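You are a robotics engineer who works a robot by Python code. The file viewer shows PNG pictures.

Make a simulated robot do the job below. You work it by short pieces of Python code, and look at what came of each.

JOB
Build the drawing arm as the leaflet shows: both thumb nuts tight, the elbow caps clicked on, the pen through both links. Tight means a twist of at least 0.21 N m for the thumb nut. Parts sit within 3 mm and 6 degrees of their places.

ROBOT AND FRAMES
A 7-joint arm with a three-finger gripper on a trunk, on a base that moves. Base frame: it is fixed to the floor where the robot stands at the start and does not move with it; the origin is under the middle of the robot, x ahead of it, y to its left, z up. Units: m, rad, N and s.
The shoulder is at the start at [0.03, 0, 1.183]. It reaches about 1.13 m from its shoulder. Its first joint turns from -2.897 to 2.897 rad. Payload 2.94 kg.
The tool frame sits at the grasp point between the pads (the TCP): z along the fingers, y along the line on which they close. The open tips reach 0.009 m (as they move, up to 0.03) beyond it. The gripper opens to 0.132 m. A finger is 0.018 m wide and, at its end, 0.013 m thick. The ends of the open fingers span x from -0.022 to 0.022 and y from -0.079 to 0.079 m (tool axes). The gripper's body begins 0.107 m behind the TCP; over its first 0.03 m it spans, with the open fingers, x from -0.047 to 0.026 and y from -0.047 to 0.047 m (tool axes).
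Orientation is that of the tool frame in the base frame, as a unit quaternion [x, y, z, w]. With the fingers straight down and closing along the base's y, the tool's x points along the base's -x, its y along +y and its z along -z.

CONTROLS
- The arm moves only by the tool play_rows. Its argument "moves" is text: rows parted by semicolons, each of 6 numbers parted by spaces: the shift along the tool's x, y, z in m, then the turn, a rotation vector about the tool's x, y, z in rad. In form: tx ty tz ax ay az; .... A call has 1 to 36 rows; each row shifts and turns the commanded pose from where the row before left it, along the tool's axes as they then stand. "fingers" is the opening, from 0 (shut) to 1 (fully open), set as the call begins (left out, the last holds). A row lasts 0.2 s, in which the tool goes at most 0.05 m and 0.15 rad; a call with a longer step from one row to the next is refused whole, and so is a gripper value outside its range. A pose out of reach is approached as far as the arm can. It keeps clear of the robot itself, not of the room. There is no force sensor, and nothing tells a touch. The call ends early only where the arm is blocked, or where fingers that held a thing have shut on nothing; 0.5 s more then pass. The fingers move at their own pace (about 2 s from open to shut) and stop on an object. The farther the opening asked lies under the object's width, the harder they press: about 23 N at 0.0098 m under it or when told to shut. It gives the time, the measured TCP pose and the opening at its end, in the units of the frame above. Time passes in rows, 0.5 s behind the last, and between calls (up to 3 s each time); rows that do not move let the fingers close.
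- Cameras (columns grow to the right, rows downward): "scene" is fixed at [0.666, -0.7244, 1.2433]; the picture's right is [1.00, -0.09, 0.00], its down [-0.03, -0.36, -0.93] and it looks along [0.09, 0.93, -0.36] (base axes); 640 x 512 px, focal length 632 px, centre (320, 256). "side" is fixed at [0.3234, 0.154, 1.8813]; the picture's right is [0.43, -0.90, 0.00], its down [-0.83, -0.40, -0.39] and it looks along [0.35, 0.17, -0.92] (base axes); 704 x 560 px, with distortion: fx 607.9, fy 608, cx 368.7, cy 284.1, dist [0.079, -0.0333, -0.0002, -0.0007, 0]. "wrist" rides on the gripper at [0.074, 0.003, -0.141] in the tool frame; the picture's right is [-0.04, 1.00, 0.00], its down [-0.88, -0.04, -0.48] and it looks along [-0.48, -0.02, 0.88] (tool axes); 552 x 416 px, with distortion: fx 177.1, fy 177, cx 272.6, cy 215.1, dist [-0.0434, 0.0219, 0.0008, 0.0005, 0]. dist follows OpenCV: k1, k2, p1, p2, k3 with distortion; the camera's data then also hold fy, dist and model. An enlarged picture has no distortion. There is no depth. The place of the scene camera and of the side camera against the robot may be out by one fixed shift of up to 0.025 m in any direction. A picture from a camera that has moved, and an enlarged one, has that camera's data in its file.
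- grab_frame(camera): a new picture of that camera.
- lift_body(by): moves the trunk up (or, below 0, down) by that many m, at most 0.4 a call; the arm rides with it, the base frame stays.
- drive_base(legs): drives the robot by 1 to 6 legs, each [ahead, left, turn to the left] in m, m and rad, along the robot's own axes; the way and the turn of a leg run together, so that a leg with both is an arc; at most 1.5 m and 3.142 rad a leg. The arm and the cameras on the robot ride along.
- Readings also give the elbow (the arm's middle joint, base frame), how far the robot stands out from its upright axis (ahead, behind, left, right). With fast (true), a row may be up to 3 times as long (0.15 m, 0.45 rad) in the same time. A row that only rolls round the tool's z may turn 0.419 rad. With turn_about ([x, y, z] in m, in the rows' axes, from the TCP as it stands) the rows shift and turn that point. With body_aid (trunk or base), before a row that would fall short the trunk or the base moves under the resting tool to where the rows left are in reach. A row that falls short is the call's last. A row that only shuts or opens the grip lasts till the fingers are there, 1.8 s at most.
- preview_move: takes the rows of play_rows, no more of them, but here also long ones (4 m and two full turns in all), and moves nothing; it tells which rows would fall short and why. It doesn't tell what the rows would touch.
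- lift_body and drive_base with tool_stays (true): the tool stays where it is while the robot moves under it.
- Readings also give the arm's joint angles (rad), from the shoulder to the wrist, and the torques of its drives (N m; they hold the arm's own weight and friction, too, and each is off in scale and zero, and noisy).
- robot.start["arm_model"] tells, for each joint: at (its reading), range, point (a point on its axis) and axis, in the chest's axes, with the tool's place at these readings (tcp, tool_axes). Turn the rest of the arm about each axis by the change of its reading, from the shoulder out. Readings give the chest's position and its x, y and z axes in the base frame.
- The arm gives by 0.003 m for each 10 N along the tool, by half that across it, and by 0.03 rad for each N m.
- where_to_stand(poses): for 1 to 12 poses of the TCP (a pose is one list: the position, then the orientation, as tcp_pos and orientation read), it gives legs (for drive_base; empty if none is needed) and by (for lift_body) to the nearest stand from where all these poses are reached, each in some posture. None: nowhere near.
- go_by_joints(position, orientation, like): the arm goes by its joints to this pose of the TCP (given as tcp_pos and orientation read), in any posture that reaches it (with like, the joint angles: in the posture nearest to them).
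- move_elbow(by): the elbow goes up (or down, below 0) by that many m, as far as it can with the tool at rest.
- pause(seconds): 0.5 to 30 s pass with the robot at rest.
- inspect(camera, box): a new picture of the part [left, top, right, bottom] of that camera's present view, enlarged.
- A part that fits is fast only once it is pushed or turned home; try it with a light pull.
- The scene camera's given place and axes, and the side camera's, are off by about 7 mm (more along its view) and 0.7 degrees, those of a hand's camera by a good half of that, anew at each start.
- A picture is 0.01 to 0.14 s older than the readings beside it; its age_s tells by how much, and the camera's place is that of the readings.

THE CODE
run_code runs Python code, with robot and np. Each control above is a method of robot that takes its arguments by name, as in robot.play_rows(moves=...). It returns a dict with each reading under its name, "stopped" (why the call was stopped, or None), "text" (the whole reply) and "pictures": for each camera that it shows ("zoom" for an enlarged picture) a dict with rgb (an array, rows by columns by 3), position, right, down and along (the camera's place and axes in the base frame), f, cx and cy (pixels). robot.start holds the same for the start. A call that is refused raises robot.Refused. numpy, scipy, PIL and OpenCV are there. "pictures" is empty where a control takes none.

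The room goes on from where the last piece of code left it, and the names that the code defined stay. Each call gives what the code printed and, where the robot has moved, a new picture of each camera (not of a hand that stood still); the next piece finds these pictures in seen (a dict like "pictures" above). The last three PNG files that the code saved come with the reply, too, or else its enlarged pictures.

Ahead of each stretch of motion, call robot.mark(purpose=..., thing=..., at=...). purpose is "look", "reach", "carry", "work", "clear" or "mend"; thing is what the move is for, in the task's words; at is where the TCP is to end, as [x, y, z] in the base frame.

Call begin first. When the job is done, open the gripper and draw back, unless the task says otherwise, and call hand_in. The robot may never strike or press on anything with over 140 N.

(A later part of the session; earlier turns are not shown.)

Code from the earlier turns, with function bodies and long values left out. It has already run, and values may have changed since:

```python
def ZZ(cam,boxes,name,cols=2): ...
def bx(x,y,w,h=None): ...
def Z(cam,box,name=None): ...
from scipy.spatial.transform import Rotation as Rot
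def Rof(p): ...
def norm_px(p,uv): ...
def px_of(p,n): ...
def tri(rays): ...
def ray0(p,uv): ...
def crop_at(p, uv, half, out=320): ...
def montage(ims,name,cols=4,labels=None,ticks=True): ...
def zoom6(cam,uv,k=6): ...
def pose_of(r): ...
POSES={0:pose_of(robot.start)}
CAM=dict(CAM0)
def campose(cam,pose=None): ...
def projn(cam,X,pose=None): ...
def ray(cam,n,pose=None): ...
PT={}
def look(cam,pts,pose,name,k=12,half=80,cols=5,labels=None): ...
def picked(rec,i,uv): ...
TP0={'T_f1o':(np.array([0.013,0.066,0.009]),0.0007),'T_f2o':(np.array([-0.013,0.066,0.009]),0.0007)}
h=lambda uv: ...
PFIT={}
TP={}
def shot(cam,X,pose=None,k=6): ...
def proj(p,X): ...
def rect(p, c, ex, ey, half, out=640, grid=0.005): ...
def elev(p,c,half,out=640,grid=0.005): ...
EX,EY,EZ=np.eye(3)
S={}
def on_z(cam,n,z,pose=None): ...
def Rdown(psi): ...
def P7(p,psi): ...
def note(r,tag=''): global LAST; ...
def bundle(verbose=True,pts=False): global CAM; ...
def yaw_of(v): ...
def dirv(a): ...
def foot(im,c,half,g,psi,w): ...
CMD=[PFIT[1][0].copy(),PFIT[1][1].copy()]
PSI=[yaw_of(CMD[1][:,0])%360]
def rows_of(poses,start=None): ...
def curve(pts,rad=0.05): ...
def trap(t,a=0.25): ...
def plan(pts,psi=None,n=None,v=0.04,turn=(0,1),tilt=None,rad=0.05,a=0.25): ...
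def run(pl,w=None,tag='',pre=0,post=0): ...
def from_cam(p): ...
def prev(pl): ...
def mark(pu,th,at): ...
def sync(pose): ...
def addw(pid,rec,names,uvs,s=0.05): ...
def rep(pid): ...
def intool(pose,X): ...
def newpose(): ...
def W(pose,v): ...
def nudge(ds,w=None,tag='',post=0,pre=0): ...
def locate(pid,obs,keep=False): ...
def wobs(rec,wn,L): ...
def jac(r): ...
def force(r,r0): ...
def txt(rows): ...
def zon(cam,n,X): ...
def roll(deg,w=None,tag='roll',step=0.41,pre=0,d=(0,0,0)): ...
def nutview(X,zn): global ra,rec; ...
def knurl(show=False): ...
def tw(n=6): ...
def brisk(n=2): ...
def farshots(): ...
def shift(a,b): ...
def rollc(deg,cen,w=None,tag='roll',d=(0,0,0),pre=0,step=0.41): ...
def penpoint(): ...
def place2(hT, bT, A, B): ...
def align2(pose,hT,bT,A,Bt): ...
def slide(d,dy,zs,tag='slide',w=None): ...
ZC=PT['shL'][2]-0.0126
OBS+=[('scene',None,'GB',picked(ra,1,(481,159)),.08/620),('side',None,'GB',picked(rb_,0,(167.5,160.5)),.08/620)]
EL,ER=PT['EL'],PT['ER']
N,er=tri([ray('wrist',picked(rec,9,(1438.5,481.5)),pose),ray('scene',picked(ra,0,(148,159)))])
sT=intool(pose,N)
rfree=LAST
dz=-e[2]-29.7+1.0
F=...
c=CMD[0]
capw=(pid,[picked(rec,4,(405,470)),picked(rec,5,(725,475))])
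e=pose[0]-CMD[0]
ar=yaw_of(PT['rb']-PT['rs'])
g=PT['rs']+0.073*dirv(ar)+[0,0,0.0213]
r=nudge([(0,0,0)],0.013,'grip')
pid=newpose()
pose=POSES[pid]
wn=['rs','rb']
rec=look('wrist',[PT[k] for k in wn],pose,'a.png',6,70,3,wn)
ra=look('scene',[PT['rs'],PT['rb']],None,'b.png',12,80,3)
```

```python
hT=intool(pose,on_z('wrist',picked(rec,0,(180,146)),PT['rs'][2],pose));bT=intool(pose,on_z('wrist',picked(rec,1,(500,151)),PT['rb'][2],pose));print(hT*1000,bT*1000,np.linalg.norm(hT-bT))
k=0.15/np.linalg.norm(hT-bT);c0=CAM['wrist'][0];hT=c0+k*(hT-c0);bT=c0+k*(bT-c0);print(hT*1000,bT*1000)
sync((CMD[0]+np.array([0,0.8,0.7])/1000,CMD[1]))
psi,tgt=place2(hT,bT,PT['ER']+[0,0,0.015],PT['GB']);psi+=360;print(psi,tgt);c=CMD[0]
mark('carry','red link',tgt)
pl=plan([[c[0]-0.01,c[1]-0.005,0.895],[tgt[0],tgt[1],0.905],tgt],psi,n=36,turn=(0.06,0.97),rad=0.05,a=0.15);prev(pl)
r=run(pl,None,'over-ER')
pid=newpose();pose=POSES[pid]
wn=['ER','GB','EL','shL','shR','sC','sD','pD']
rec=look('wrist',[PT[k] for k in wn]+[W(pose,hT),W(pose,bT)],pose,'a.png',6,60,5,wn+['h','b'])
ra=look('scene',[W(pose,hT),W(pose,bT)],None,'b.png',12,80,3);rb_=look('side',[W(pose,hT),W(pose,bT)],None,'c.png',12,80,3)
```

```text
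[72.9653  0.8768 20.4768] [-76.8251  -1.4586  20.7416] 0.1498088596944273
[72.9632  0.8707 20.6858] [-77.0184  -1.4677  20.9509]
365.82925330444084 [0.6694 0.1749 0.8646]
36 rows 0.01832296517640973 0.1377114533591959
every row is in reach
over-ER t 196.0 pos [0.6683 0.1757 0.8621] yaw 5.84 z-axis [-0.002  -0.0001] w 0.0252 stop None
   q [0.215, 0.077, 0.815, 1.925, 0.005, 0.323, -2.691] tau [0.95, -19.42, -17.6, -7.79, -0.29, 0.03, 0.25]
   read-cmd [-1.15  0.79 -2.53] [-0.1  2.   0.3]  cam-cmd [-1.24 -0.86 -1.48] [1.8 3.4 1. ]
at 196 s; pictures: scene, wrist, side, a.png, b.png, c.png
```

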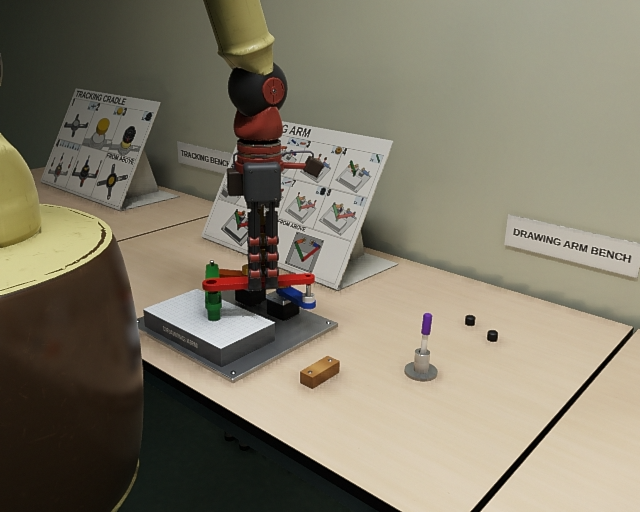

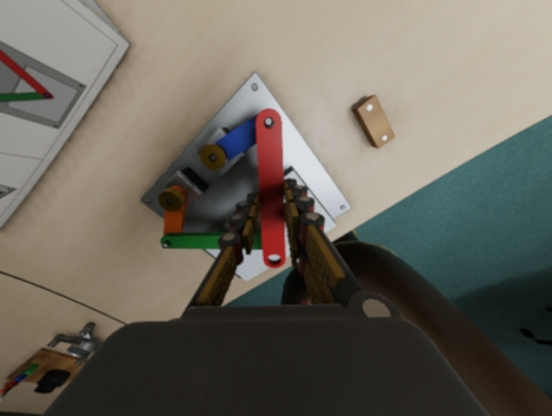

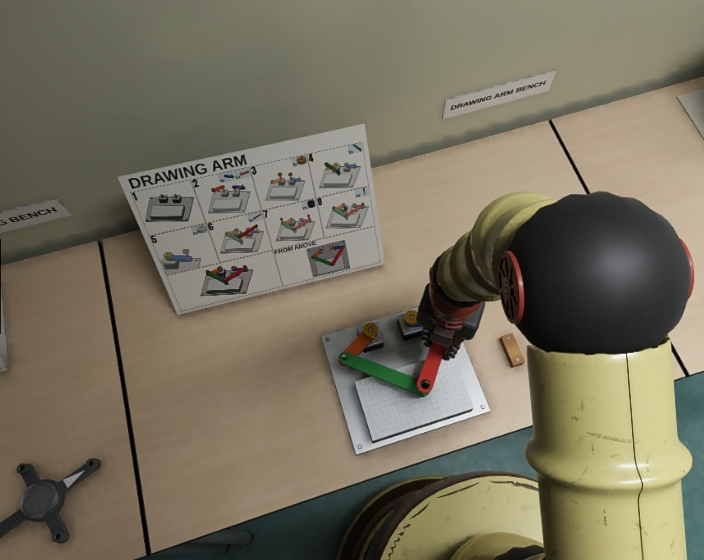

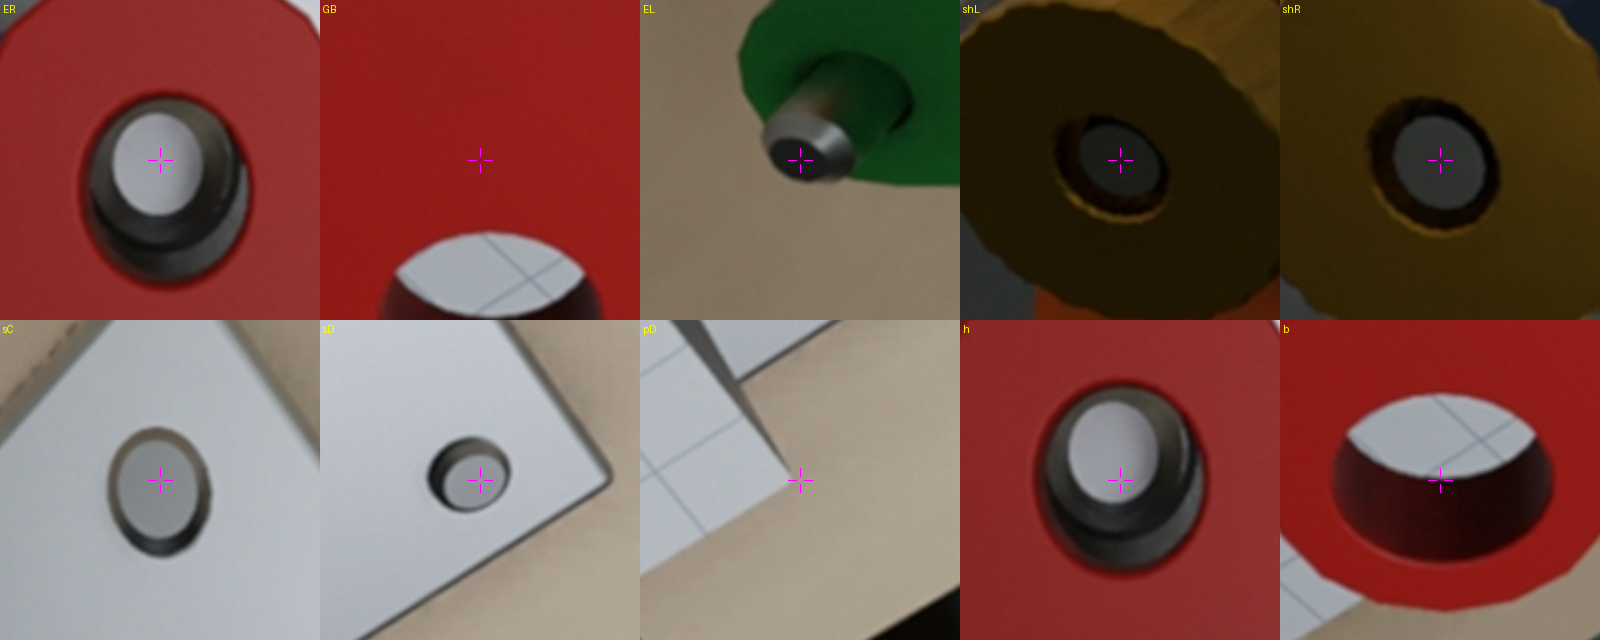

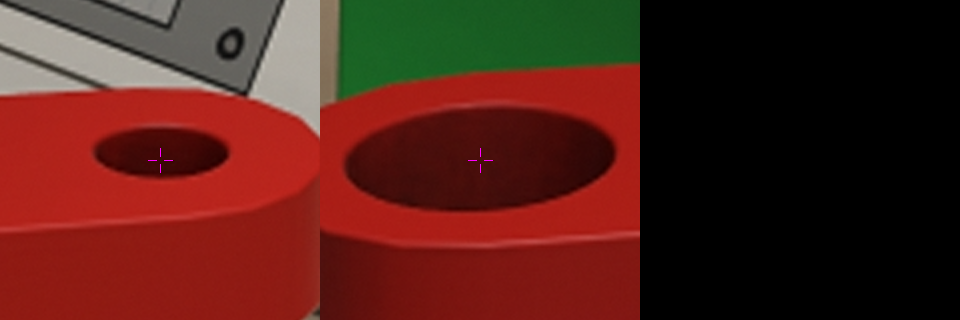

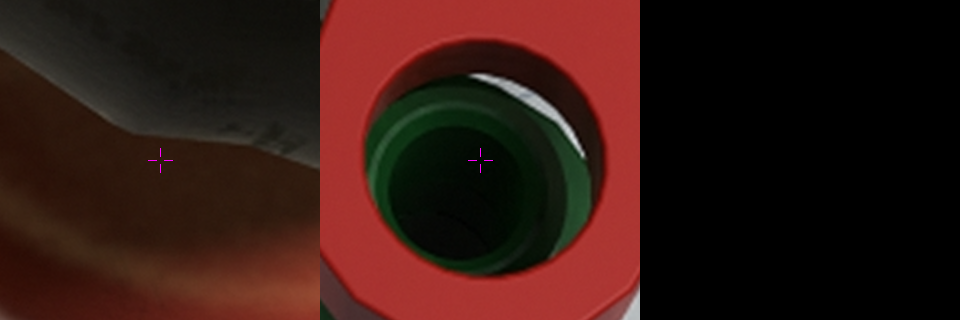

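```python
addw(pid,rec,wn,[(157.5,164),None,(796,159),(1120,160),(1439,162),(157,489),(474,481)]);addw(pid,rec,wn,[None]*7+[(794,483)],0.15)
TP0['T_rh']=(hT,0.0004);TP0['T_rb']=(bT,0.0004)
OBS+=[('wrist',pid,'T_rh',picked(rec,8,(1122,478.5)),.06/177),('wrist',pid,'T_rb',picked(rec,9,(1442,480)),.1/177),('scene',pid,'T_rh',picked(ra,0,(161.5,152)),.08/620),('scene',pid,'T_rb',picked(ra,1,(480,157.5)),.08/620),('side',pid,'T_rb',picked(rb_,1,(485,158)),.08/620)]
bundle(False);rep(pid);pose=PFIT[pid];hT,bT=TP['T_rh'],TP['T_rb'];EL,ER,GB=PT['EL'],PT['ER'],PT['GB']
H,B=W(pose,hT),W(pose,bT);print((H-ER)*1000,(B-GB)*1000)
d,dy=align2(pose,hT,bT,ER,GB);print(d*1000,dy);rfree=LAST;ZC=PT['shL'][2]-0.0126
dz=(ZC+0.020-H[2])*1000;gap=(H-ER)[2]*1000-10;print(dz,gap)
mark('carry','red link',CMD[0]+[d[0],d[1],dz/1000])
r=slide(d,dy,[-0.7,-gap+0.5,-gap-2,-gap-4,-gap-6]);force(r,rfree)
pid=newpose();pose=POSES[pid]
rec=look('wrist',[PT[k] for k in wn]+[W(pose,hT),W(pose,bT)],pose,'a.png',6,60,5,wn+['h','b'])
ra=look('scene',[W(pose,hT),W(pose,bT)],None,'b.png',12,80,3);rb_=look('side',[W(pose,bT)],None,'c.png',12,80,3)
```

```text
true [0.6683 0.1738 0.8637] yaw 5.92 z-axis [-0.0013  0.0012] true-cmd [-1.12 -1.09 -0.95] [1.2 1.3 1.5]
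[-1.0846 -1.0007 13.9745] [-1.3742 -1.2937 17.2021]
[  1.073    1.1301 -13.9745] -0.10199477972369664
-23.586339188427672 3.974492501109715
slide t 197.3 pos [0.6702 0.1766 0.8534] yaw 5.73 z-axis [0.008  0.0004] w 0.0252 stop None
   q [0.211, 0.094, 0.827, 1.915, -0.009, 0.297, -2.672] tau [0.69, -18.54, -16.82, -8.01, -0.3, -0.32, 0.03]
   read-cmd [-0.32  0.56 -1.25] [ 0.4 -8.   0.1]  cam-cmd [-1.05 -1.29 -1.57] [-0.9 -8.5  0.3]
   force on the world [ 1.   0.9 -3.8] (big joints only [ 0.7  1.2 -3.6] ) twist -0.22
at 197 s; pictures: scene, wrist, side, a.png, b.png, c.png
```

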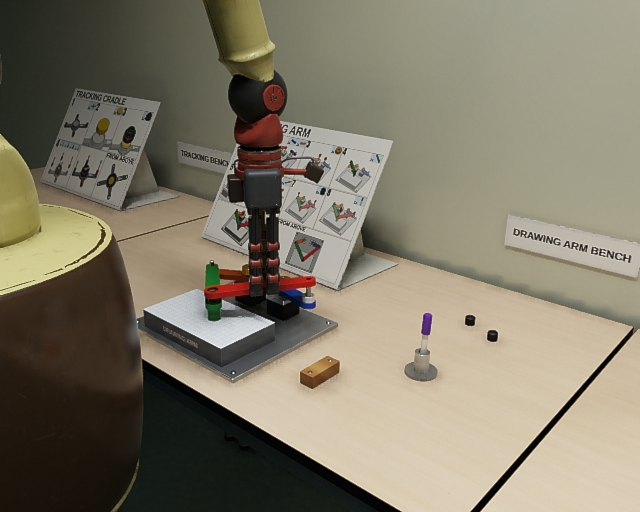

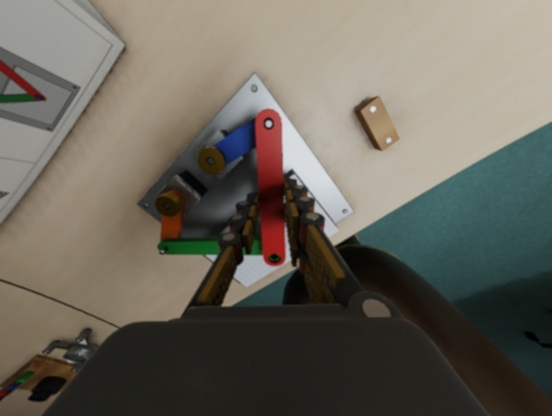

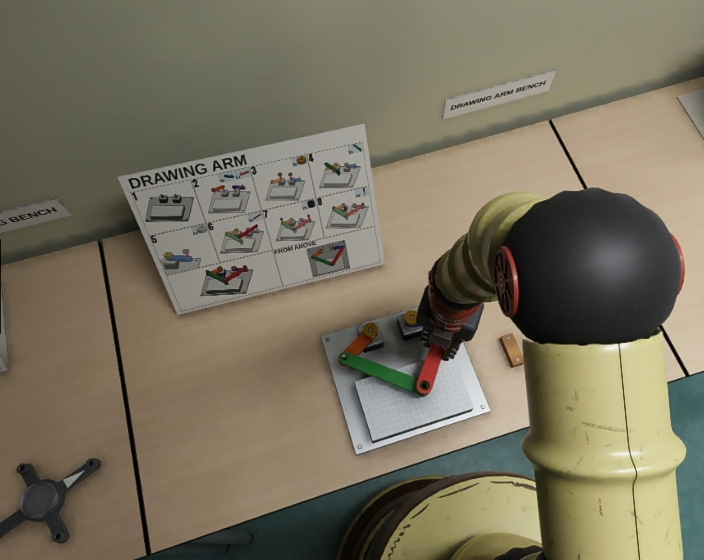

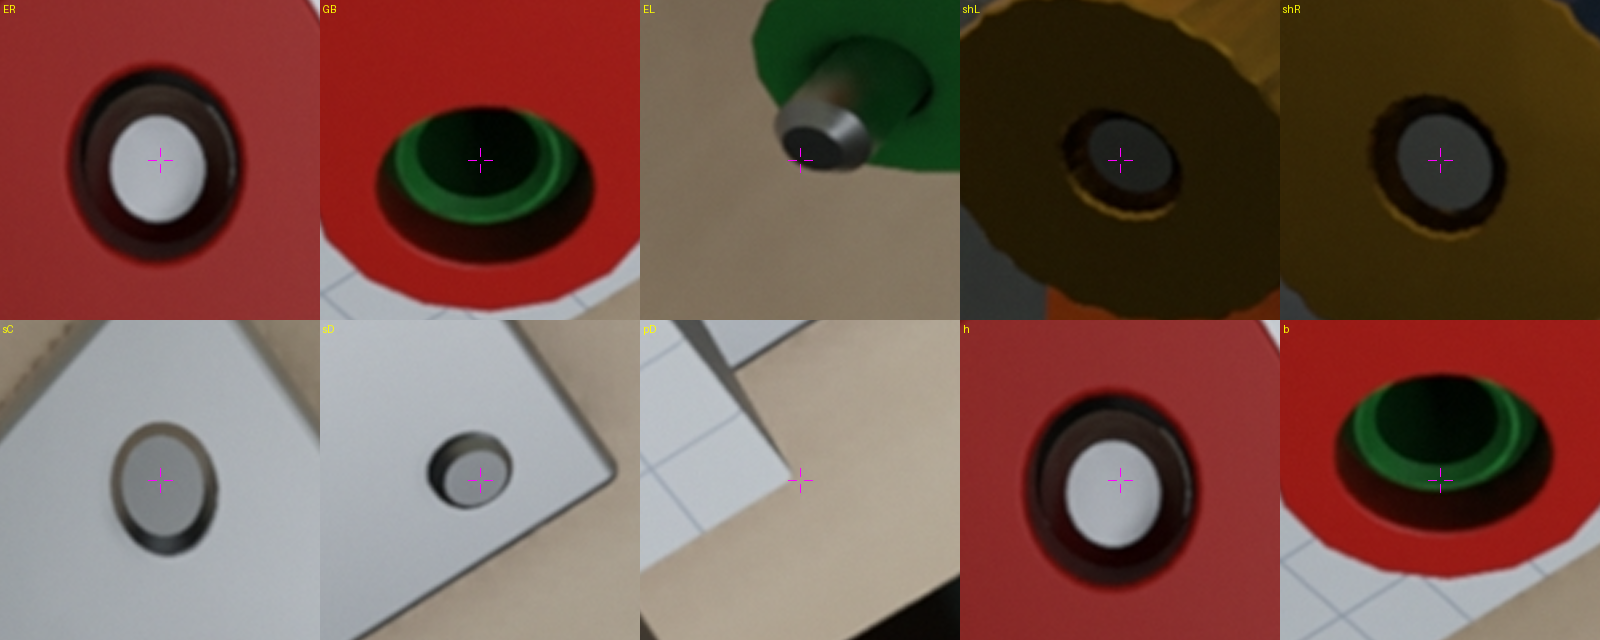

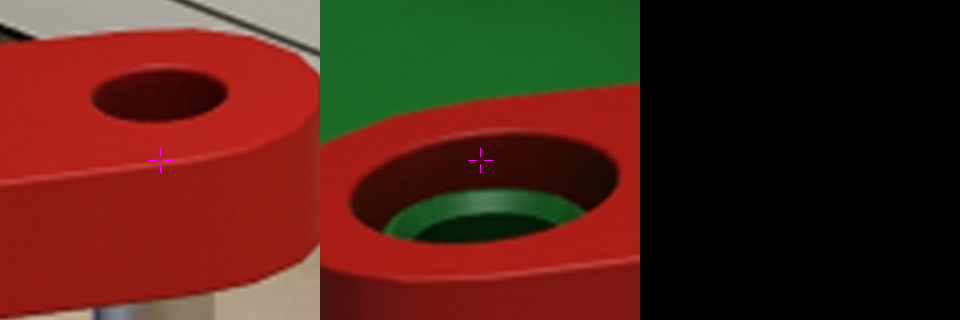

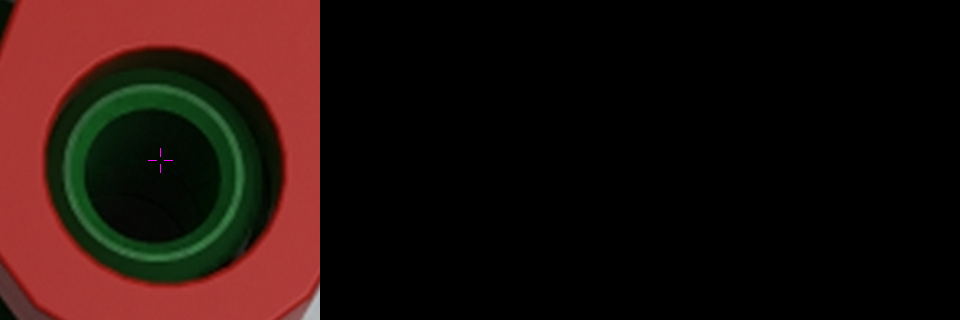

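```python
pose=locate(pid,wobs(rec,wn,[(0,(158,169),.05),(2,(811,149),.08),(3,(1130,155),.06),(4,(1445,162),.05),(5,(163,486),.05),(6,(475,478),.06),(7,(796,481),.15)]))
H=tri([ray('wrist',picked(rec,8,(1111,489.5)),pose),ray('scene',picked(ra,0,(159.5,95)))])[0]
B=tri([ray('wrist',picked(rec,9,(1443.5,455)),pose),ray('scene',picked(ra,1,(484.5,187))),ray('side',picked(rb_,0,(165,165)))])[0]
G2=on_z('side',picked(rb_,0,(153,176)),GB[2])
print((H-ER)*1000,(B-GB)*1000,(G2-GB)*1000,'tilt',np.degrees(np.arcsin((H-B)[2]/0.15)),intool(pose,H)*1000,intool(pose,B)*1000)
ZZ('scene',[bx(262,290,130),bx(305,287,40)],'a.png')
```

```text
loc [ 0.5  -0.21  1.18  2.21  2.33  0.68] maxres 1.7
true [0.67   0.1745 0.8543] yaw 5.78 z-axis [0.0062 0.0013] true-cmd [-0.55 -1.5  -0.4 ] [ 1.3 -6.2  1. ]
[ 0.2676 -0.1017  8.6362] [ 0.2155 -0.6343  4.1657] [ 0.1998 -0.0434  0.    ] tilt 2.983038535057818 [72.609   0.5723 17.167 ] [-77.3149  -1.1722  24.0297]
at 197 s; pictures: a.png
```

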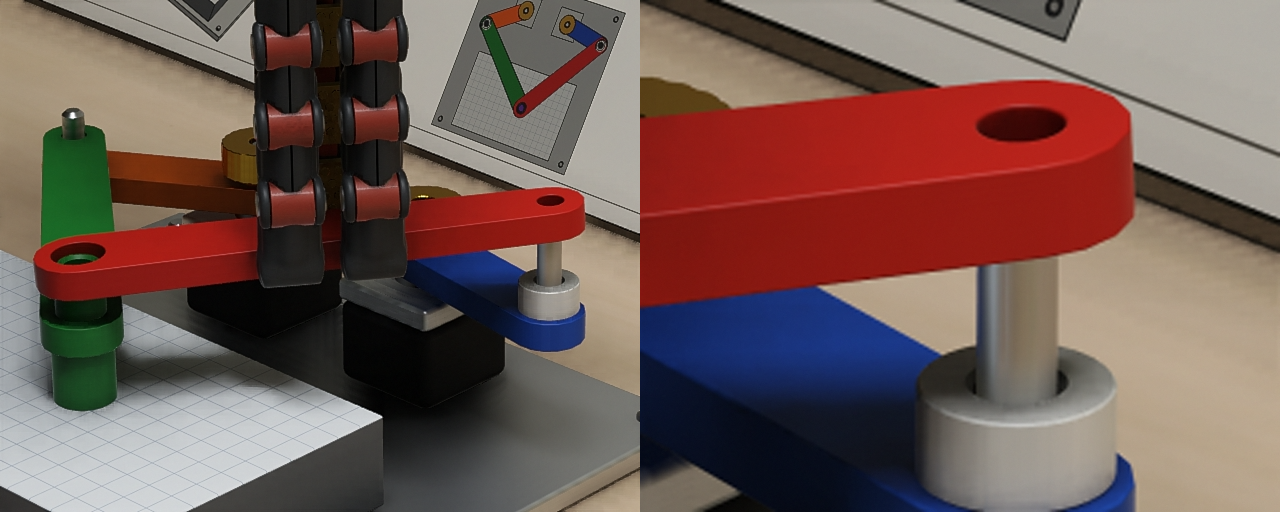

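```python
def about(P,axis,angs,ds,pose,tag='level',w=None):
    # turn the tool about the true point P by angs (deg), with shifts ds (mm)
    Pc=P-pose[0]+CMD[0];c=CMD[0].copy();R_=CMD[1].copy();out=[]
    for a,d in zip(angs,ds):
        Q=Rot.from_rotvec(np.array(axis)*np.radians(a)).as_matrix();out.append((Pc+Q@(c-Pc)+np.array(d)/1000,Q@R_))
    return run((out,PSI[0]),w,tag)
la=(H-B)*[1,1,0];la/=np.linalg.norm(la);lat=np.cross(EZ,la)
mark('mend','red link',CMD[0]+[-0.001,0,-0.002])
r=about(B,lat,[0,0.5,1.1],[(-0.9,0.2,0)]*3,pose);force(r,rfree)
def redlook():
    global pid,pose,rec,ra,rb_
    pid=newpose();pose=POSES[pid]
    rec=look('wrist',[PT[k] for k in wn]+[W(pose,hT),W(pose,bT)],pose,'a.png',6,60,5,wn+['h','b'])
    ra=look('scene',[W(pose,hT),W(pose,bT)],None,'b.png',12,80,3);rb_=look('side',[W(pose,bT)],None,'c.png',12,80,3)
hT,bT=intool(pose,H),intool(pose,B);redlook()
```

```text
level t 198.3 pos [0.6696 0.1756 0.8503] yaw 5.85 z-axis [-0.0161  0.0012] w 0.0252 stop None
   q [0.218, 0.106, 0.824, 1.904, 0.03, 0.316, -2.716] tau [0.23, -19.33, -16.97, -7.33, -0.35, 0.26, 0.22]
   read-cmd [-0.48 -0.68 -2.87] [ 2.9 -3.   2. ]  cam-cmd [-0.93 -0.18 -1.74] [ 2.3 -5.4 -0.3]
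   force on the world [-1. -0.  0.] (big joints only [-1.6  1.2 -0.1] ) twist -0.03
at 198 s; pictures: scene, wrist, side, a.png, b.png, c.png
```

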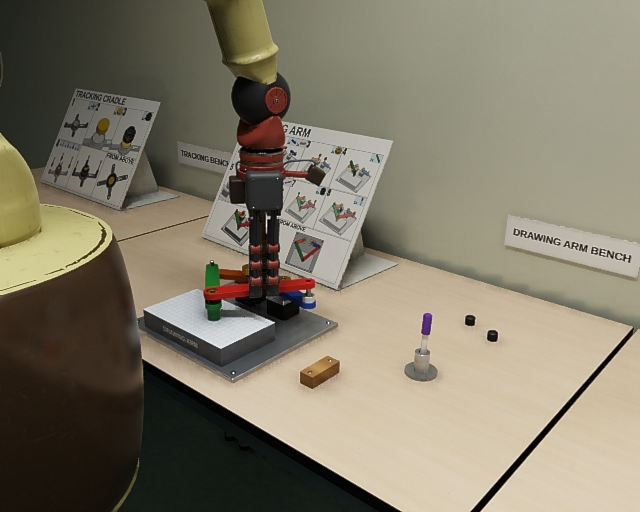

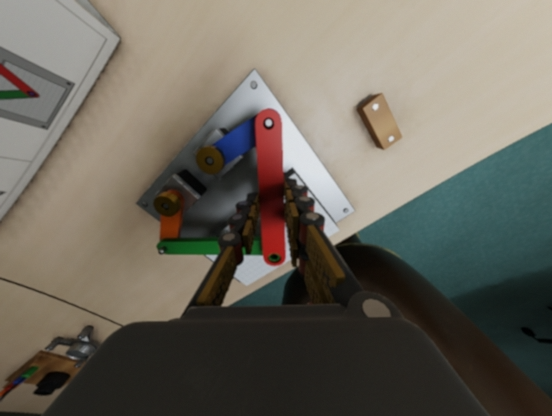

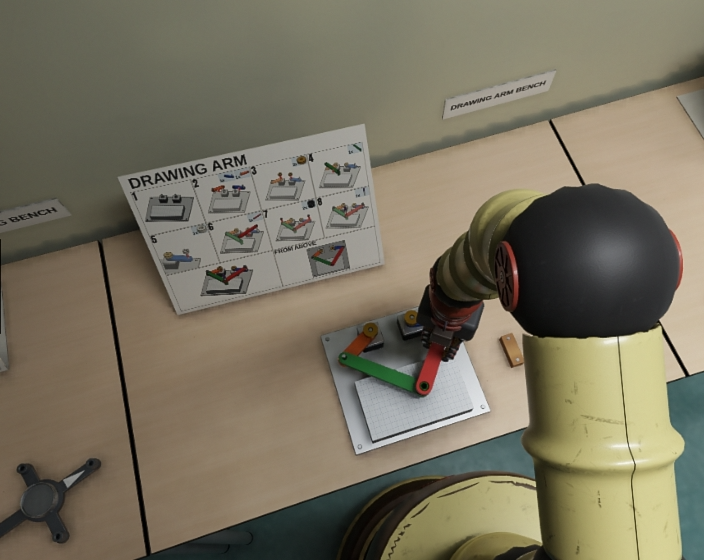

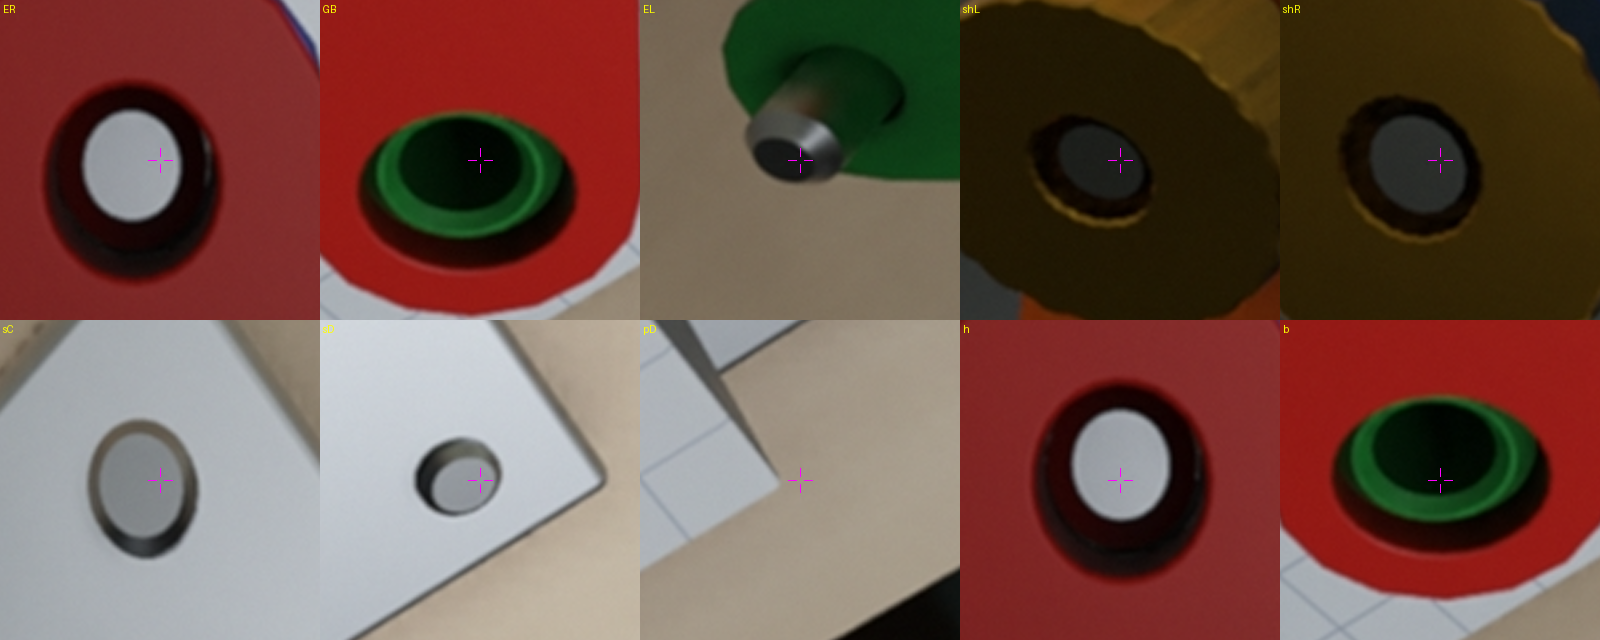

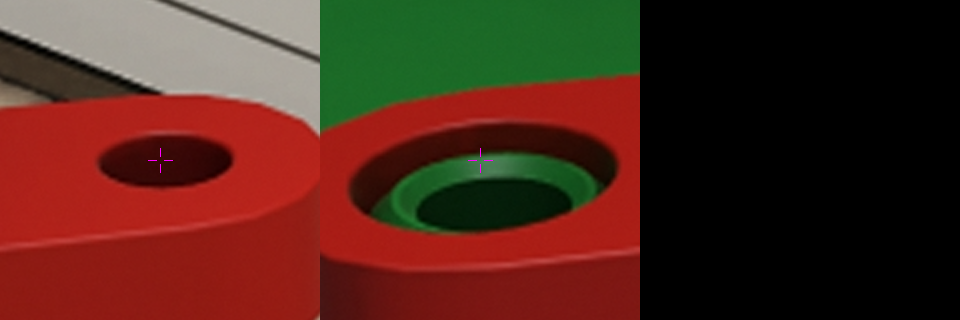

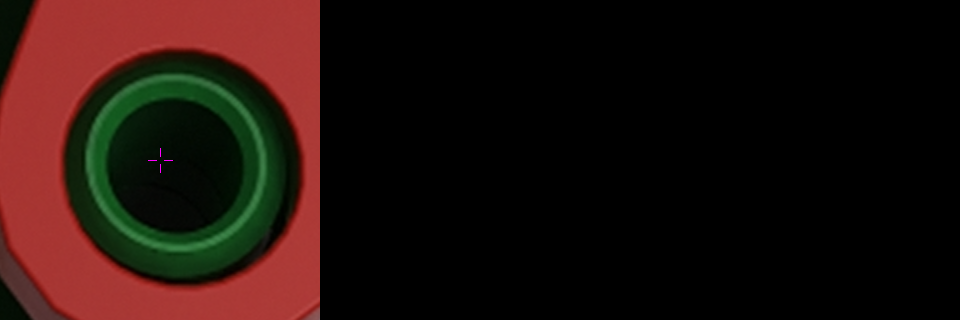

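```python
pose=locate(pid,wobs(rec,wn,[(0,(132,165.5),.05),(2,(782,160),.08),(3,(1101,162),.06),(4,(1419,164),.05),(5,(141.5,485),.05),(6,(463,484),.06),(7,(782,484),.15)]))
H=tri([ray('wrist',picked(rec,8,(1121,480)),pose),ray('scene',picked(ra,0,(165.5,160)))])[0]
B=tri([ray('wrist',picked(rec,9,(1441,476)),pose),ray('scene',picked(ra,1,(484,177))),ray('side',picked(rb_,0,(182.5,167)))])[0]
G2=on_z('side',picked(rb_,0,(175.5,165)),GB[2]);tl=np.degrees(np.arcsin((H-B)[2]/0.15))
print((H-ER)*1000,(B-GB)*1000,(G2-GB)*1000,'tilt',tl)
dz=(ZC+0.020-B[2])*1000+1.2;e=(H-ER)*1000;print(dz)
cx,cy=-e[0]*0.6,-e[1]*0.6
mark('carry','red link',CMD[0]+[0,0,-0.011])
r=about(B,lat,[tl*0.4,tl*0.8,tl,tl,tl],[(cx,cy,dz*f) for f in (0.05,0.25,0.55,0.85,1)],pose);force(r,rfree)
hT,bT=intool(pose,H),intool(pose,B);redlook()
ra=look('scene',[np.r_[ER[:2],ZC+0.02],np.r_[GB[:2],ZC+0.02]],None,'b.png',12,140,3)
```

```text
loc [ 0.36 -1.51  0.05  0.42 -0.31  0.88] maxres 1.0
true [0.6695 0.1746 0.8515] yaw 5.77 z-axis [-0.0134  0.001 ] true-cmd [-0.58 -1.69 -1.69] [ 2.8 -5.7  0.6]
[-0.5991 -0.1413  4.998 ] [-0.7596 -0.6521  2.4136] [-0.2036 -0.0807  0.    ] tilt 2.261860685662556
-7.489881348312278
level t 199.5 pos [0.6716 0.1773 0.8402] yaw 5.38 z-axis [-0.0517 -0.0064] w 0.0252 stop None
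   q [0.225, 0.15, 0.824, 1.869, 0.063, 0.344, -2.751] tau [-1.0, -20.28, -16.46, -6.98, -0.22, 0.42, 0.08]
   read-cmd [ 0.3   0.86 -2.39] [-1.5 -6.7 -5.9]  cam-cmd [-1.56 -1.3  -1.33] [-3.5 -6.6 -4.2]
   force on the world [-2.5  1.5  0.9] (big joints only [-4.2  3.2  1.9] ) twist -0.17
at 200 s; pictures: scene, wrist, side, a.png, c.png, b.png
```

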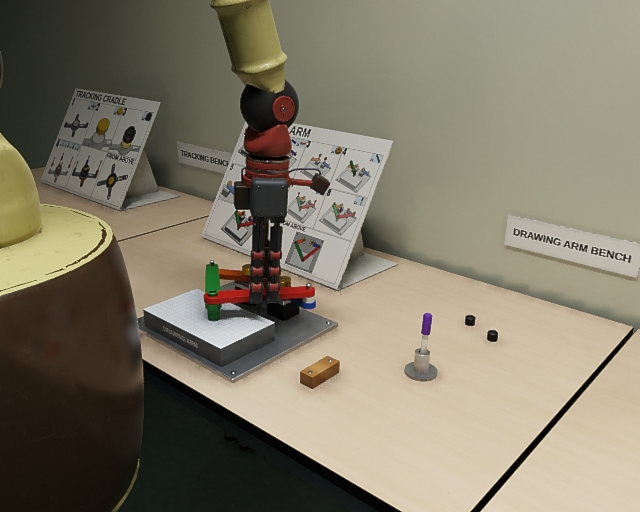

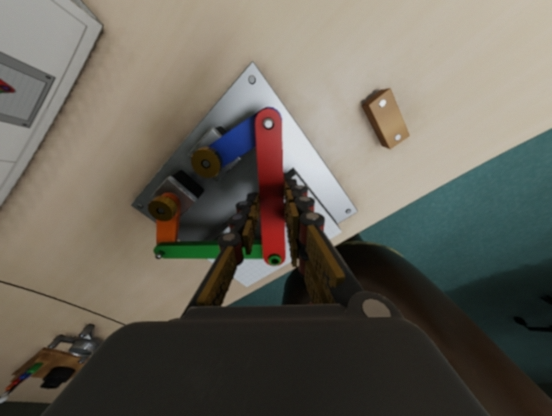

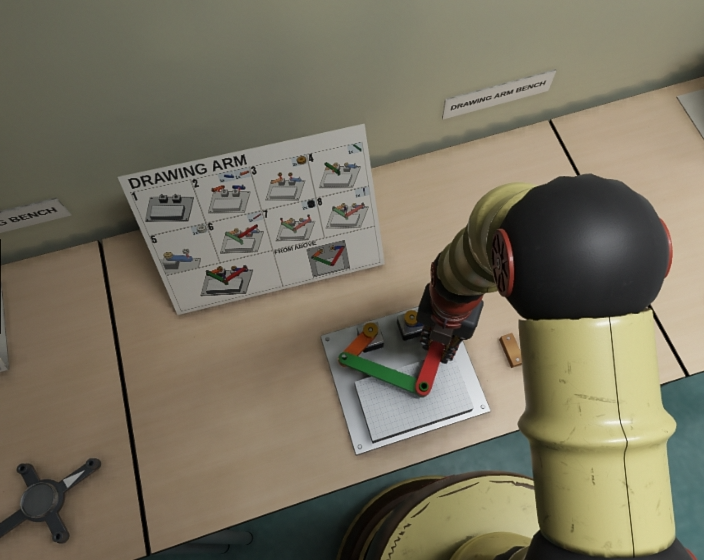

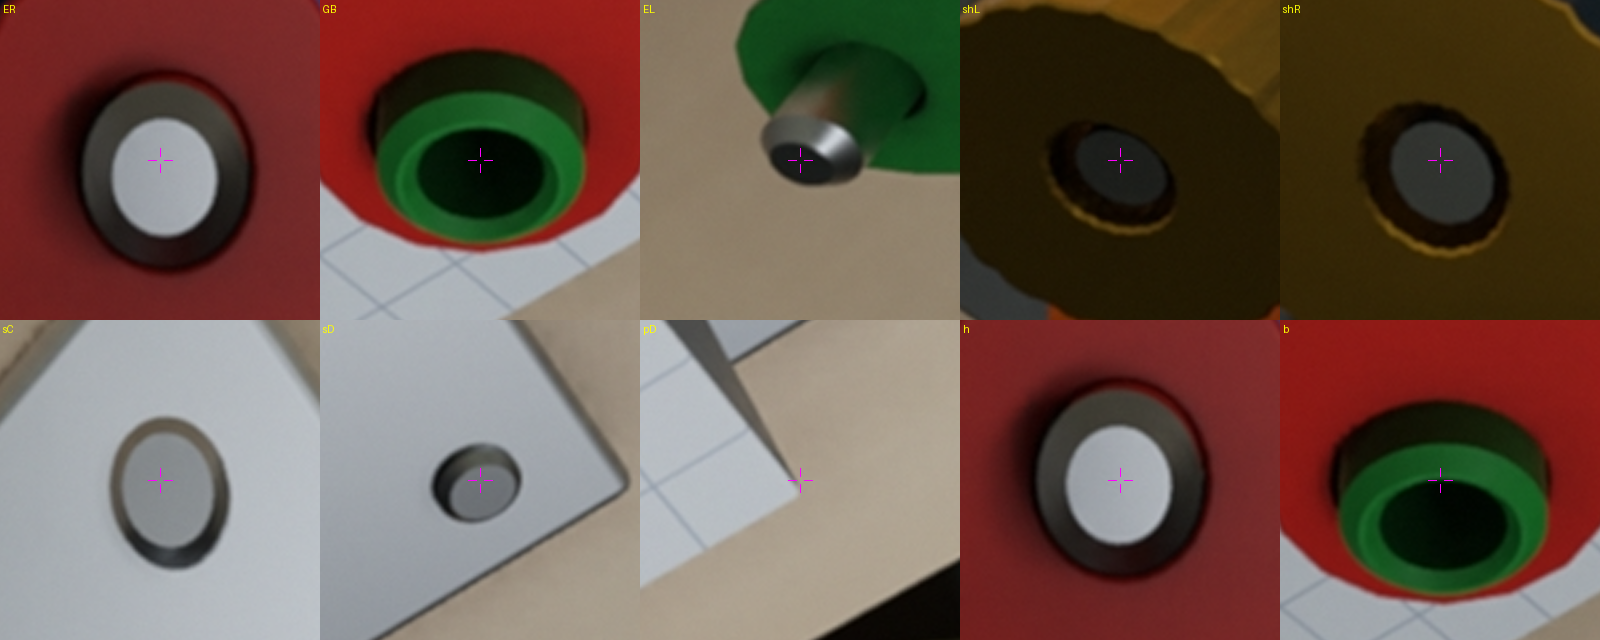

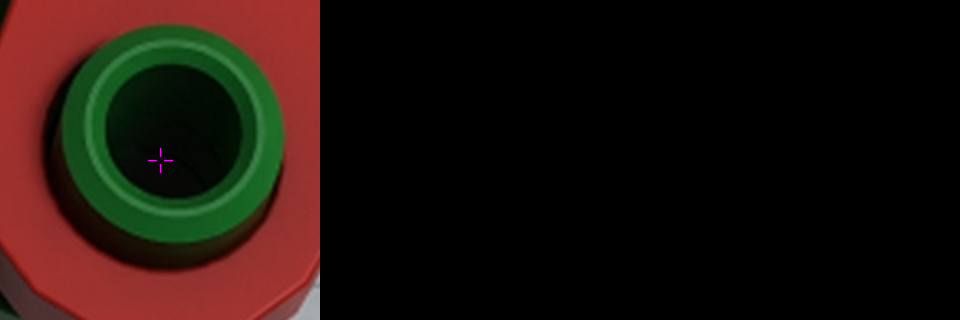

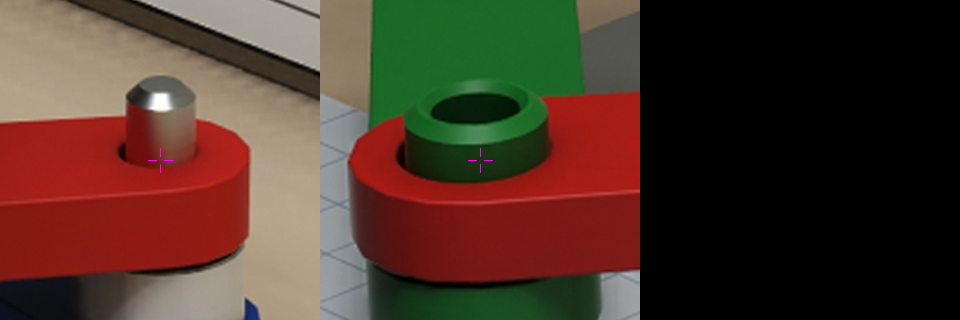

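```python
ZT=PT['bhole'][2]-0.010
ims=[]
for k,n in zip(['cap1','cap2'],capw[1]):
    PT[k]=on_z('wrist',n,ZT+0.0135,PFIT[capw[0]]);print(PT[k])
    ims+=[rect(S['side',k],PT[k],EX,EY,0.02,400),elev(shot('scene',PT[k],k=10),PT[k],0.02,400)]
montage(ims,'a.png',4,ticks=False)
```

```text
[1.0188 0.1959 0.7526]
[1.0373 0.1401 0.7526]
at 200 s; pictures: a.png
```

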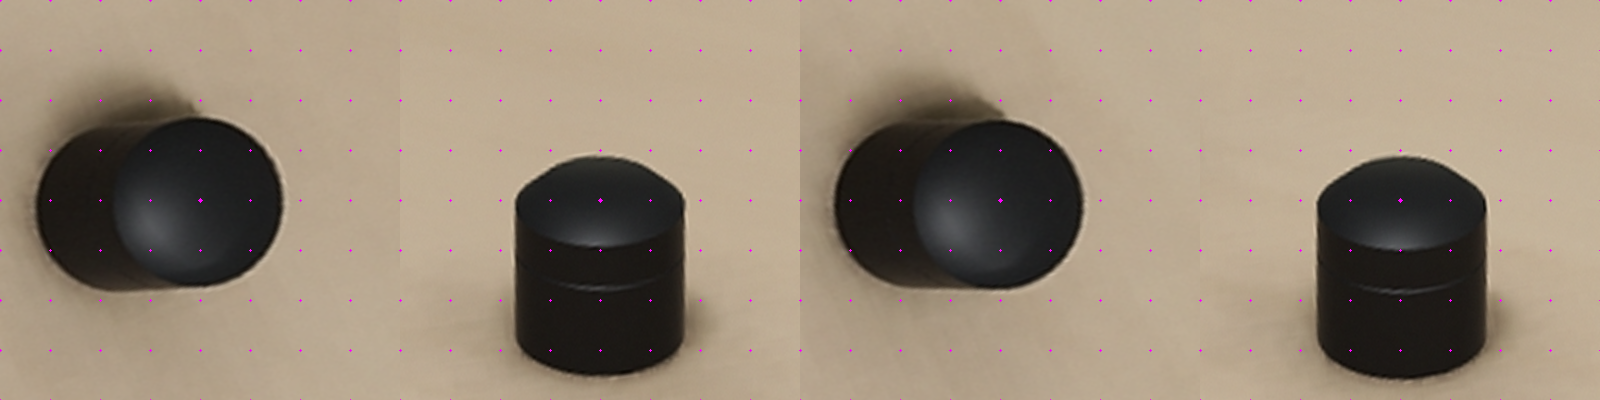

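```python
PT['cap1']+=[0,-0.0002,-0.0005];PT['cap2']+=[0.0001,-0.0004,-0.0005]
mark('clear','red link',CMD[0])
r=nudge([(0,0,-0.6),(0,0,-0.6)],0.036,'open')
sync((CMD[0]+np.array([-0.6,-0.2,-0.3])/1000,Rot.from_rotvec([0.0005,-0.001,0]).as_matrix()@CMD[1]))
g=PT['cap1'].copy();g[2]=0.795;c=CMD[0]
mark('reach','elbow cap',g)
r=run(plan([[c[0],c[1],0.905],[g[0],g[1],0.88],g],275,turn=(0.2,0.9),rad=0.035),None,'pre-cap1')
pid=newpose();pose=POSES[pid]
def capview(X,pose,name='a.png'):
    q=shot('wrist',X,pose,6);i1=rect(q,X,EX,EY,0.016,512);i1=np.clip(255*(i1/255.)**0.6,0,255).astype(np.uint8)
    i2=elev(shot('scene',X,k=10),X,0.0256,512);i2=np.clip(255*(i2/255.)**0.7,0,255).astype(np.uint8)
    i3=rect(shot('side',X,k=10),X,EX,EY,0.016,512);i3=np.clip(255*(i3/255.)**0.7,0,255).astype(np.uint8)
    montage([i1,i2,i3],name,3,ticks=False)
capview(PT['cap1'],pose)
ra=look('scene',[EL,ER,GB],None,'b.png',12,140,3);rb_=look('side',[EL,ER,GB],None,'c.png',12,80,3)
```

```text
open t 200.7 pos [0.6707 0.1765 0.8387] yaw 5.97 z-axis [-0.0501  0.0014] w 0.0363 stop None
   q [0.229, 0.147, 0.827, 1.871, 0.082, 0.339, -2.782] tau [0.63, -20.19, -17.11, -7.5, -0.19, 0.23, 0.1]
   read-cmd [-0.6   0.06 -3.29] [ 6.8 -8.3  4. ]  cam-cmd [-2.41 -0.24 -1.43] [ 5.3 -7.3  6.2]
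pre-cap1 t 205.4 pos [1.0209 0.1966 0.7934] yaw -84.97 z-axis [0.0026 0.0058] w 0.0363 stop None
   q [0.45, 0.862, 0.478, 1.038, 0.003, 0.752, -1.34] tau [-0.34, -38.76, -22.6, -12.2, -0.23, 0.03, 0.23]
   read-cmd [ 2.1   0.91 -1.6 ] [ 5.8 -2.6  0.5]  cam-cmd [ 0.16 -0.44 -2.96] [ 3.4 -2.7  2.3]
at 205 s; pictures: scene, wrist, side, a.png, b.png, c.png
```

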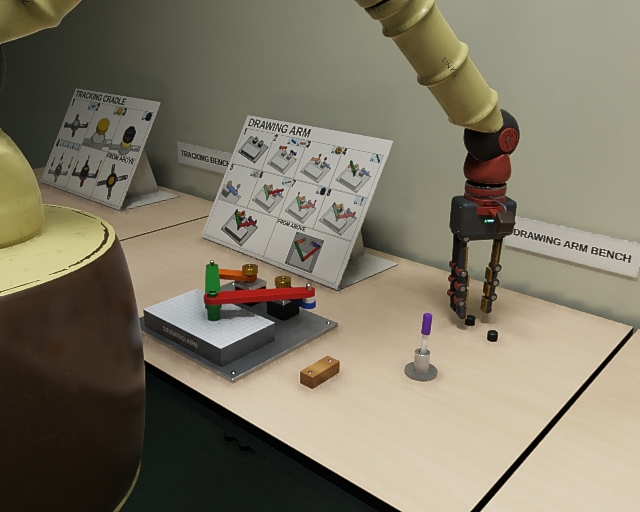

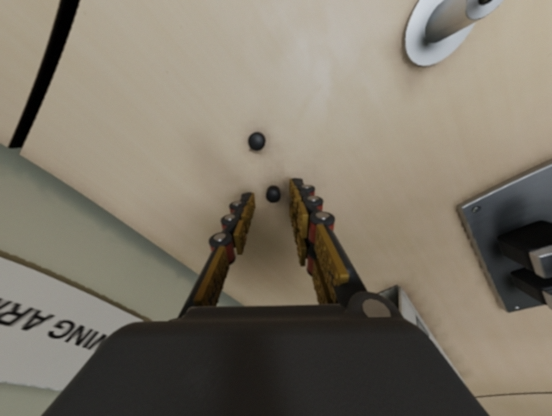

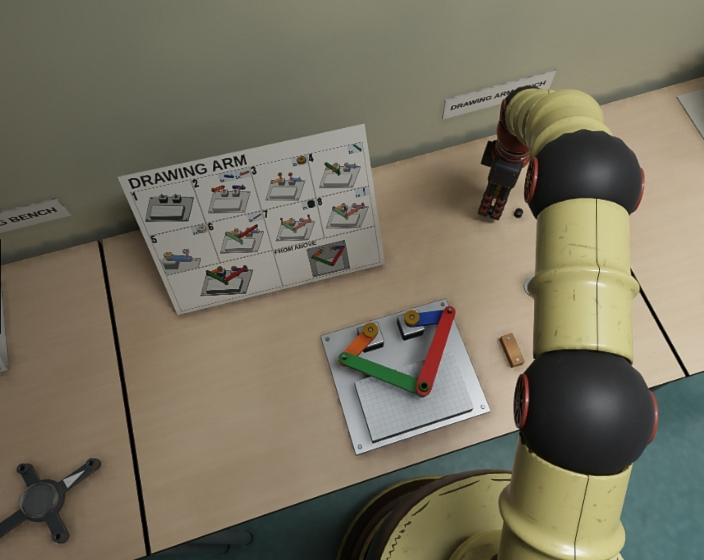

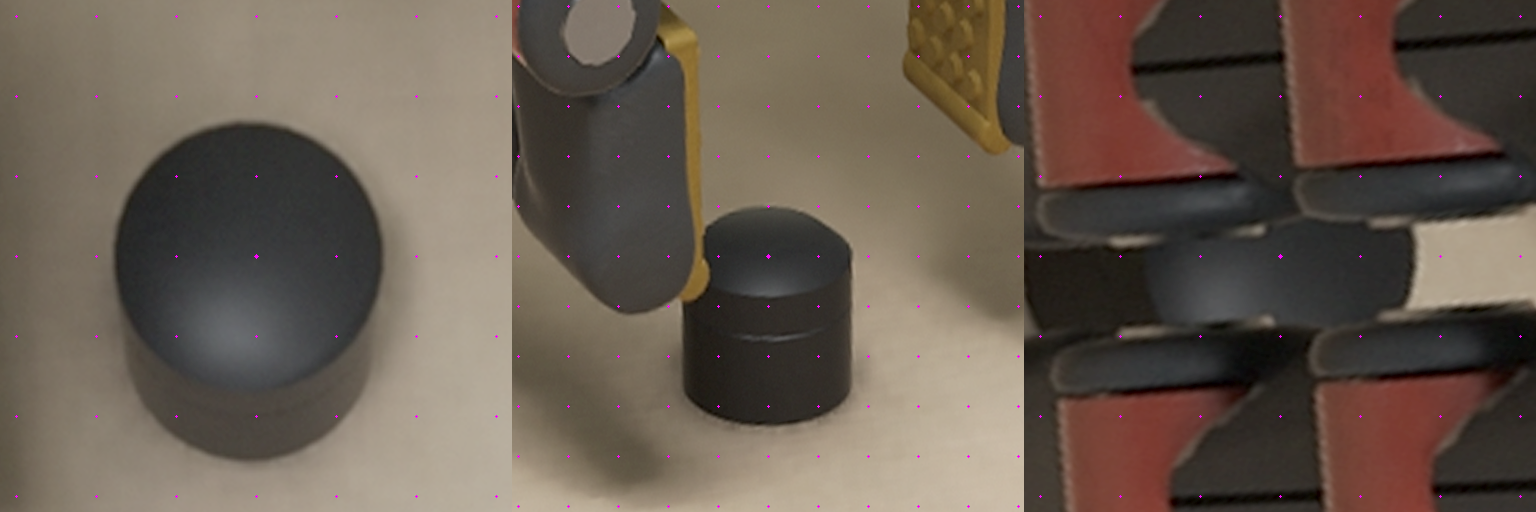

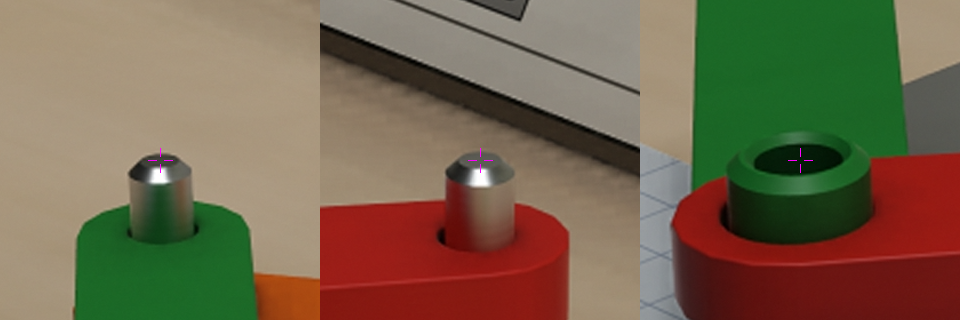

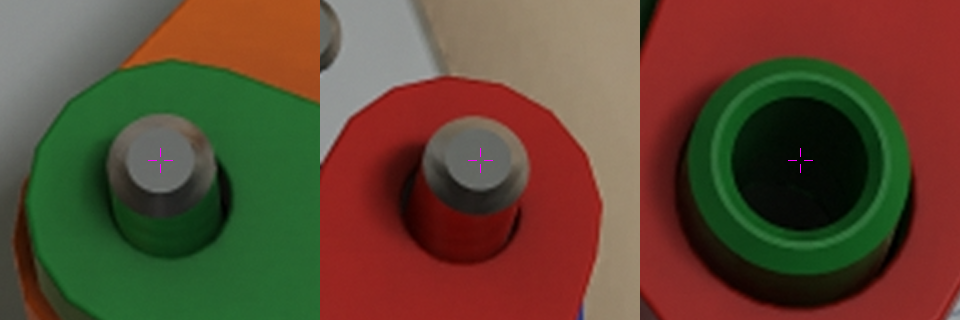

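```python
e=pose[0]+np.array([0.44,-0.3,0.9])/1000-CMD[0]
g=PT['cap1']-Rdown(275)@np.array([0,0.0003,0]);g[2]=ZT+0.034
mark('reach','elbow cap',g)
r=run(plan([g-e],n=4,tilt=[-0.002,0.001,0]),0.029,'down')
r=nudge([(0,0,0)],0.0,'grip')
pid=newpose();pose=POSES[pid];capview(PT['cap1'],pose)
```

```text
down t 206.5 pos [1.0202 0.1964 0.7728] yaw -84.97 z-axis [0.0014 0.0015] w 0.0293 stop None
   q [0.447, 0.895, 0.48, 1.019, 0.005, 0.74, -1.339] tau [0.15, -39.26, -22.5, -12.17, -0.31, 0.04, 0.18]
   read-cmd [ 1.7  -0.06 -2.36] [ 3.5 -2.4  0.5]  cam-cmd [ 0.93  0.69 -0.21] [ 4.  -1.1  2.9]
grip t 207.5 pos [1.0192 0.1979 0.7733] yaw -84.89 z-axis [-0.0001  0.0028] w 0.0159 stop None
   q [0.449, 0.894, 0.48, 1.021, 0.005, 0.74, -1.339] tau [0.36, -38.35, -22.35, -12.11, -0.26, 0.08, 0.22]
   read-cmd [ 0.7   1.44 -1.86] [ 4.8 -0.9  1.8]  cam-cmd [-1.66 -0.3  -0.2 ] [ 4.1 -0.2  2.6]
at 208 s; pictures: scene, wrist, side, a.png
```

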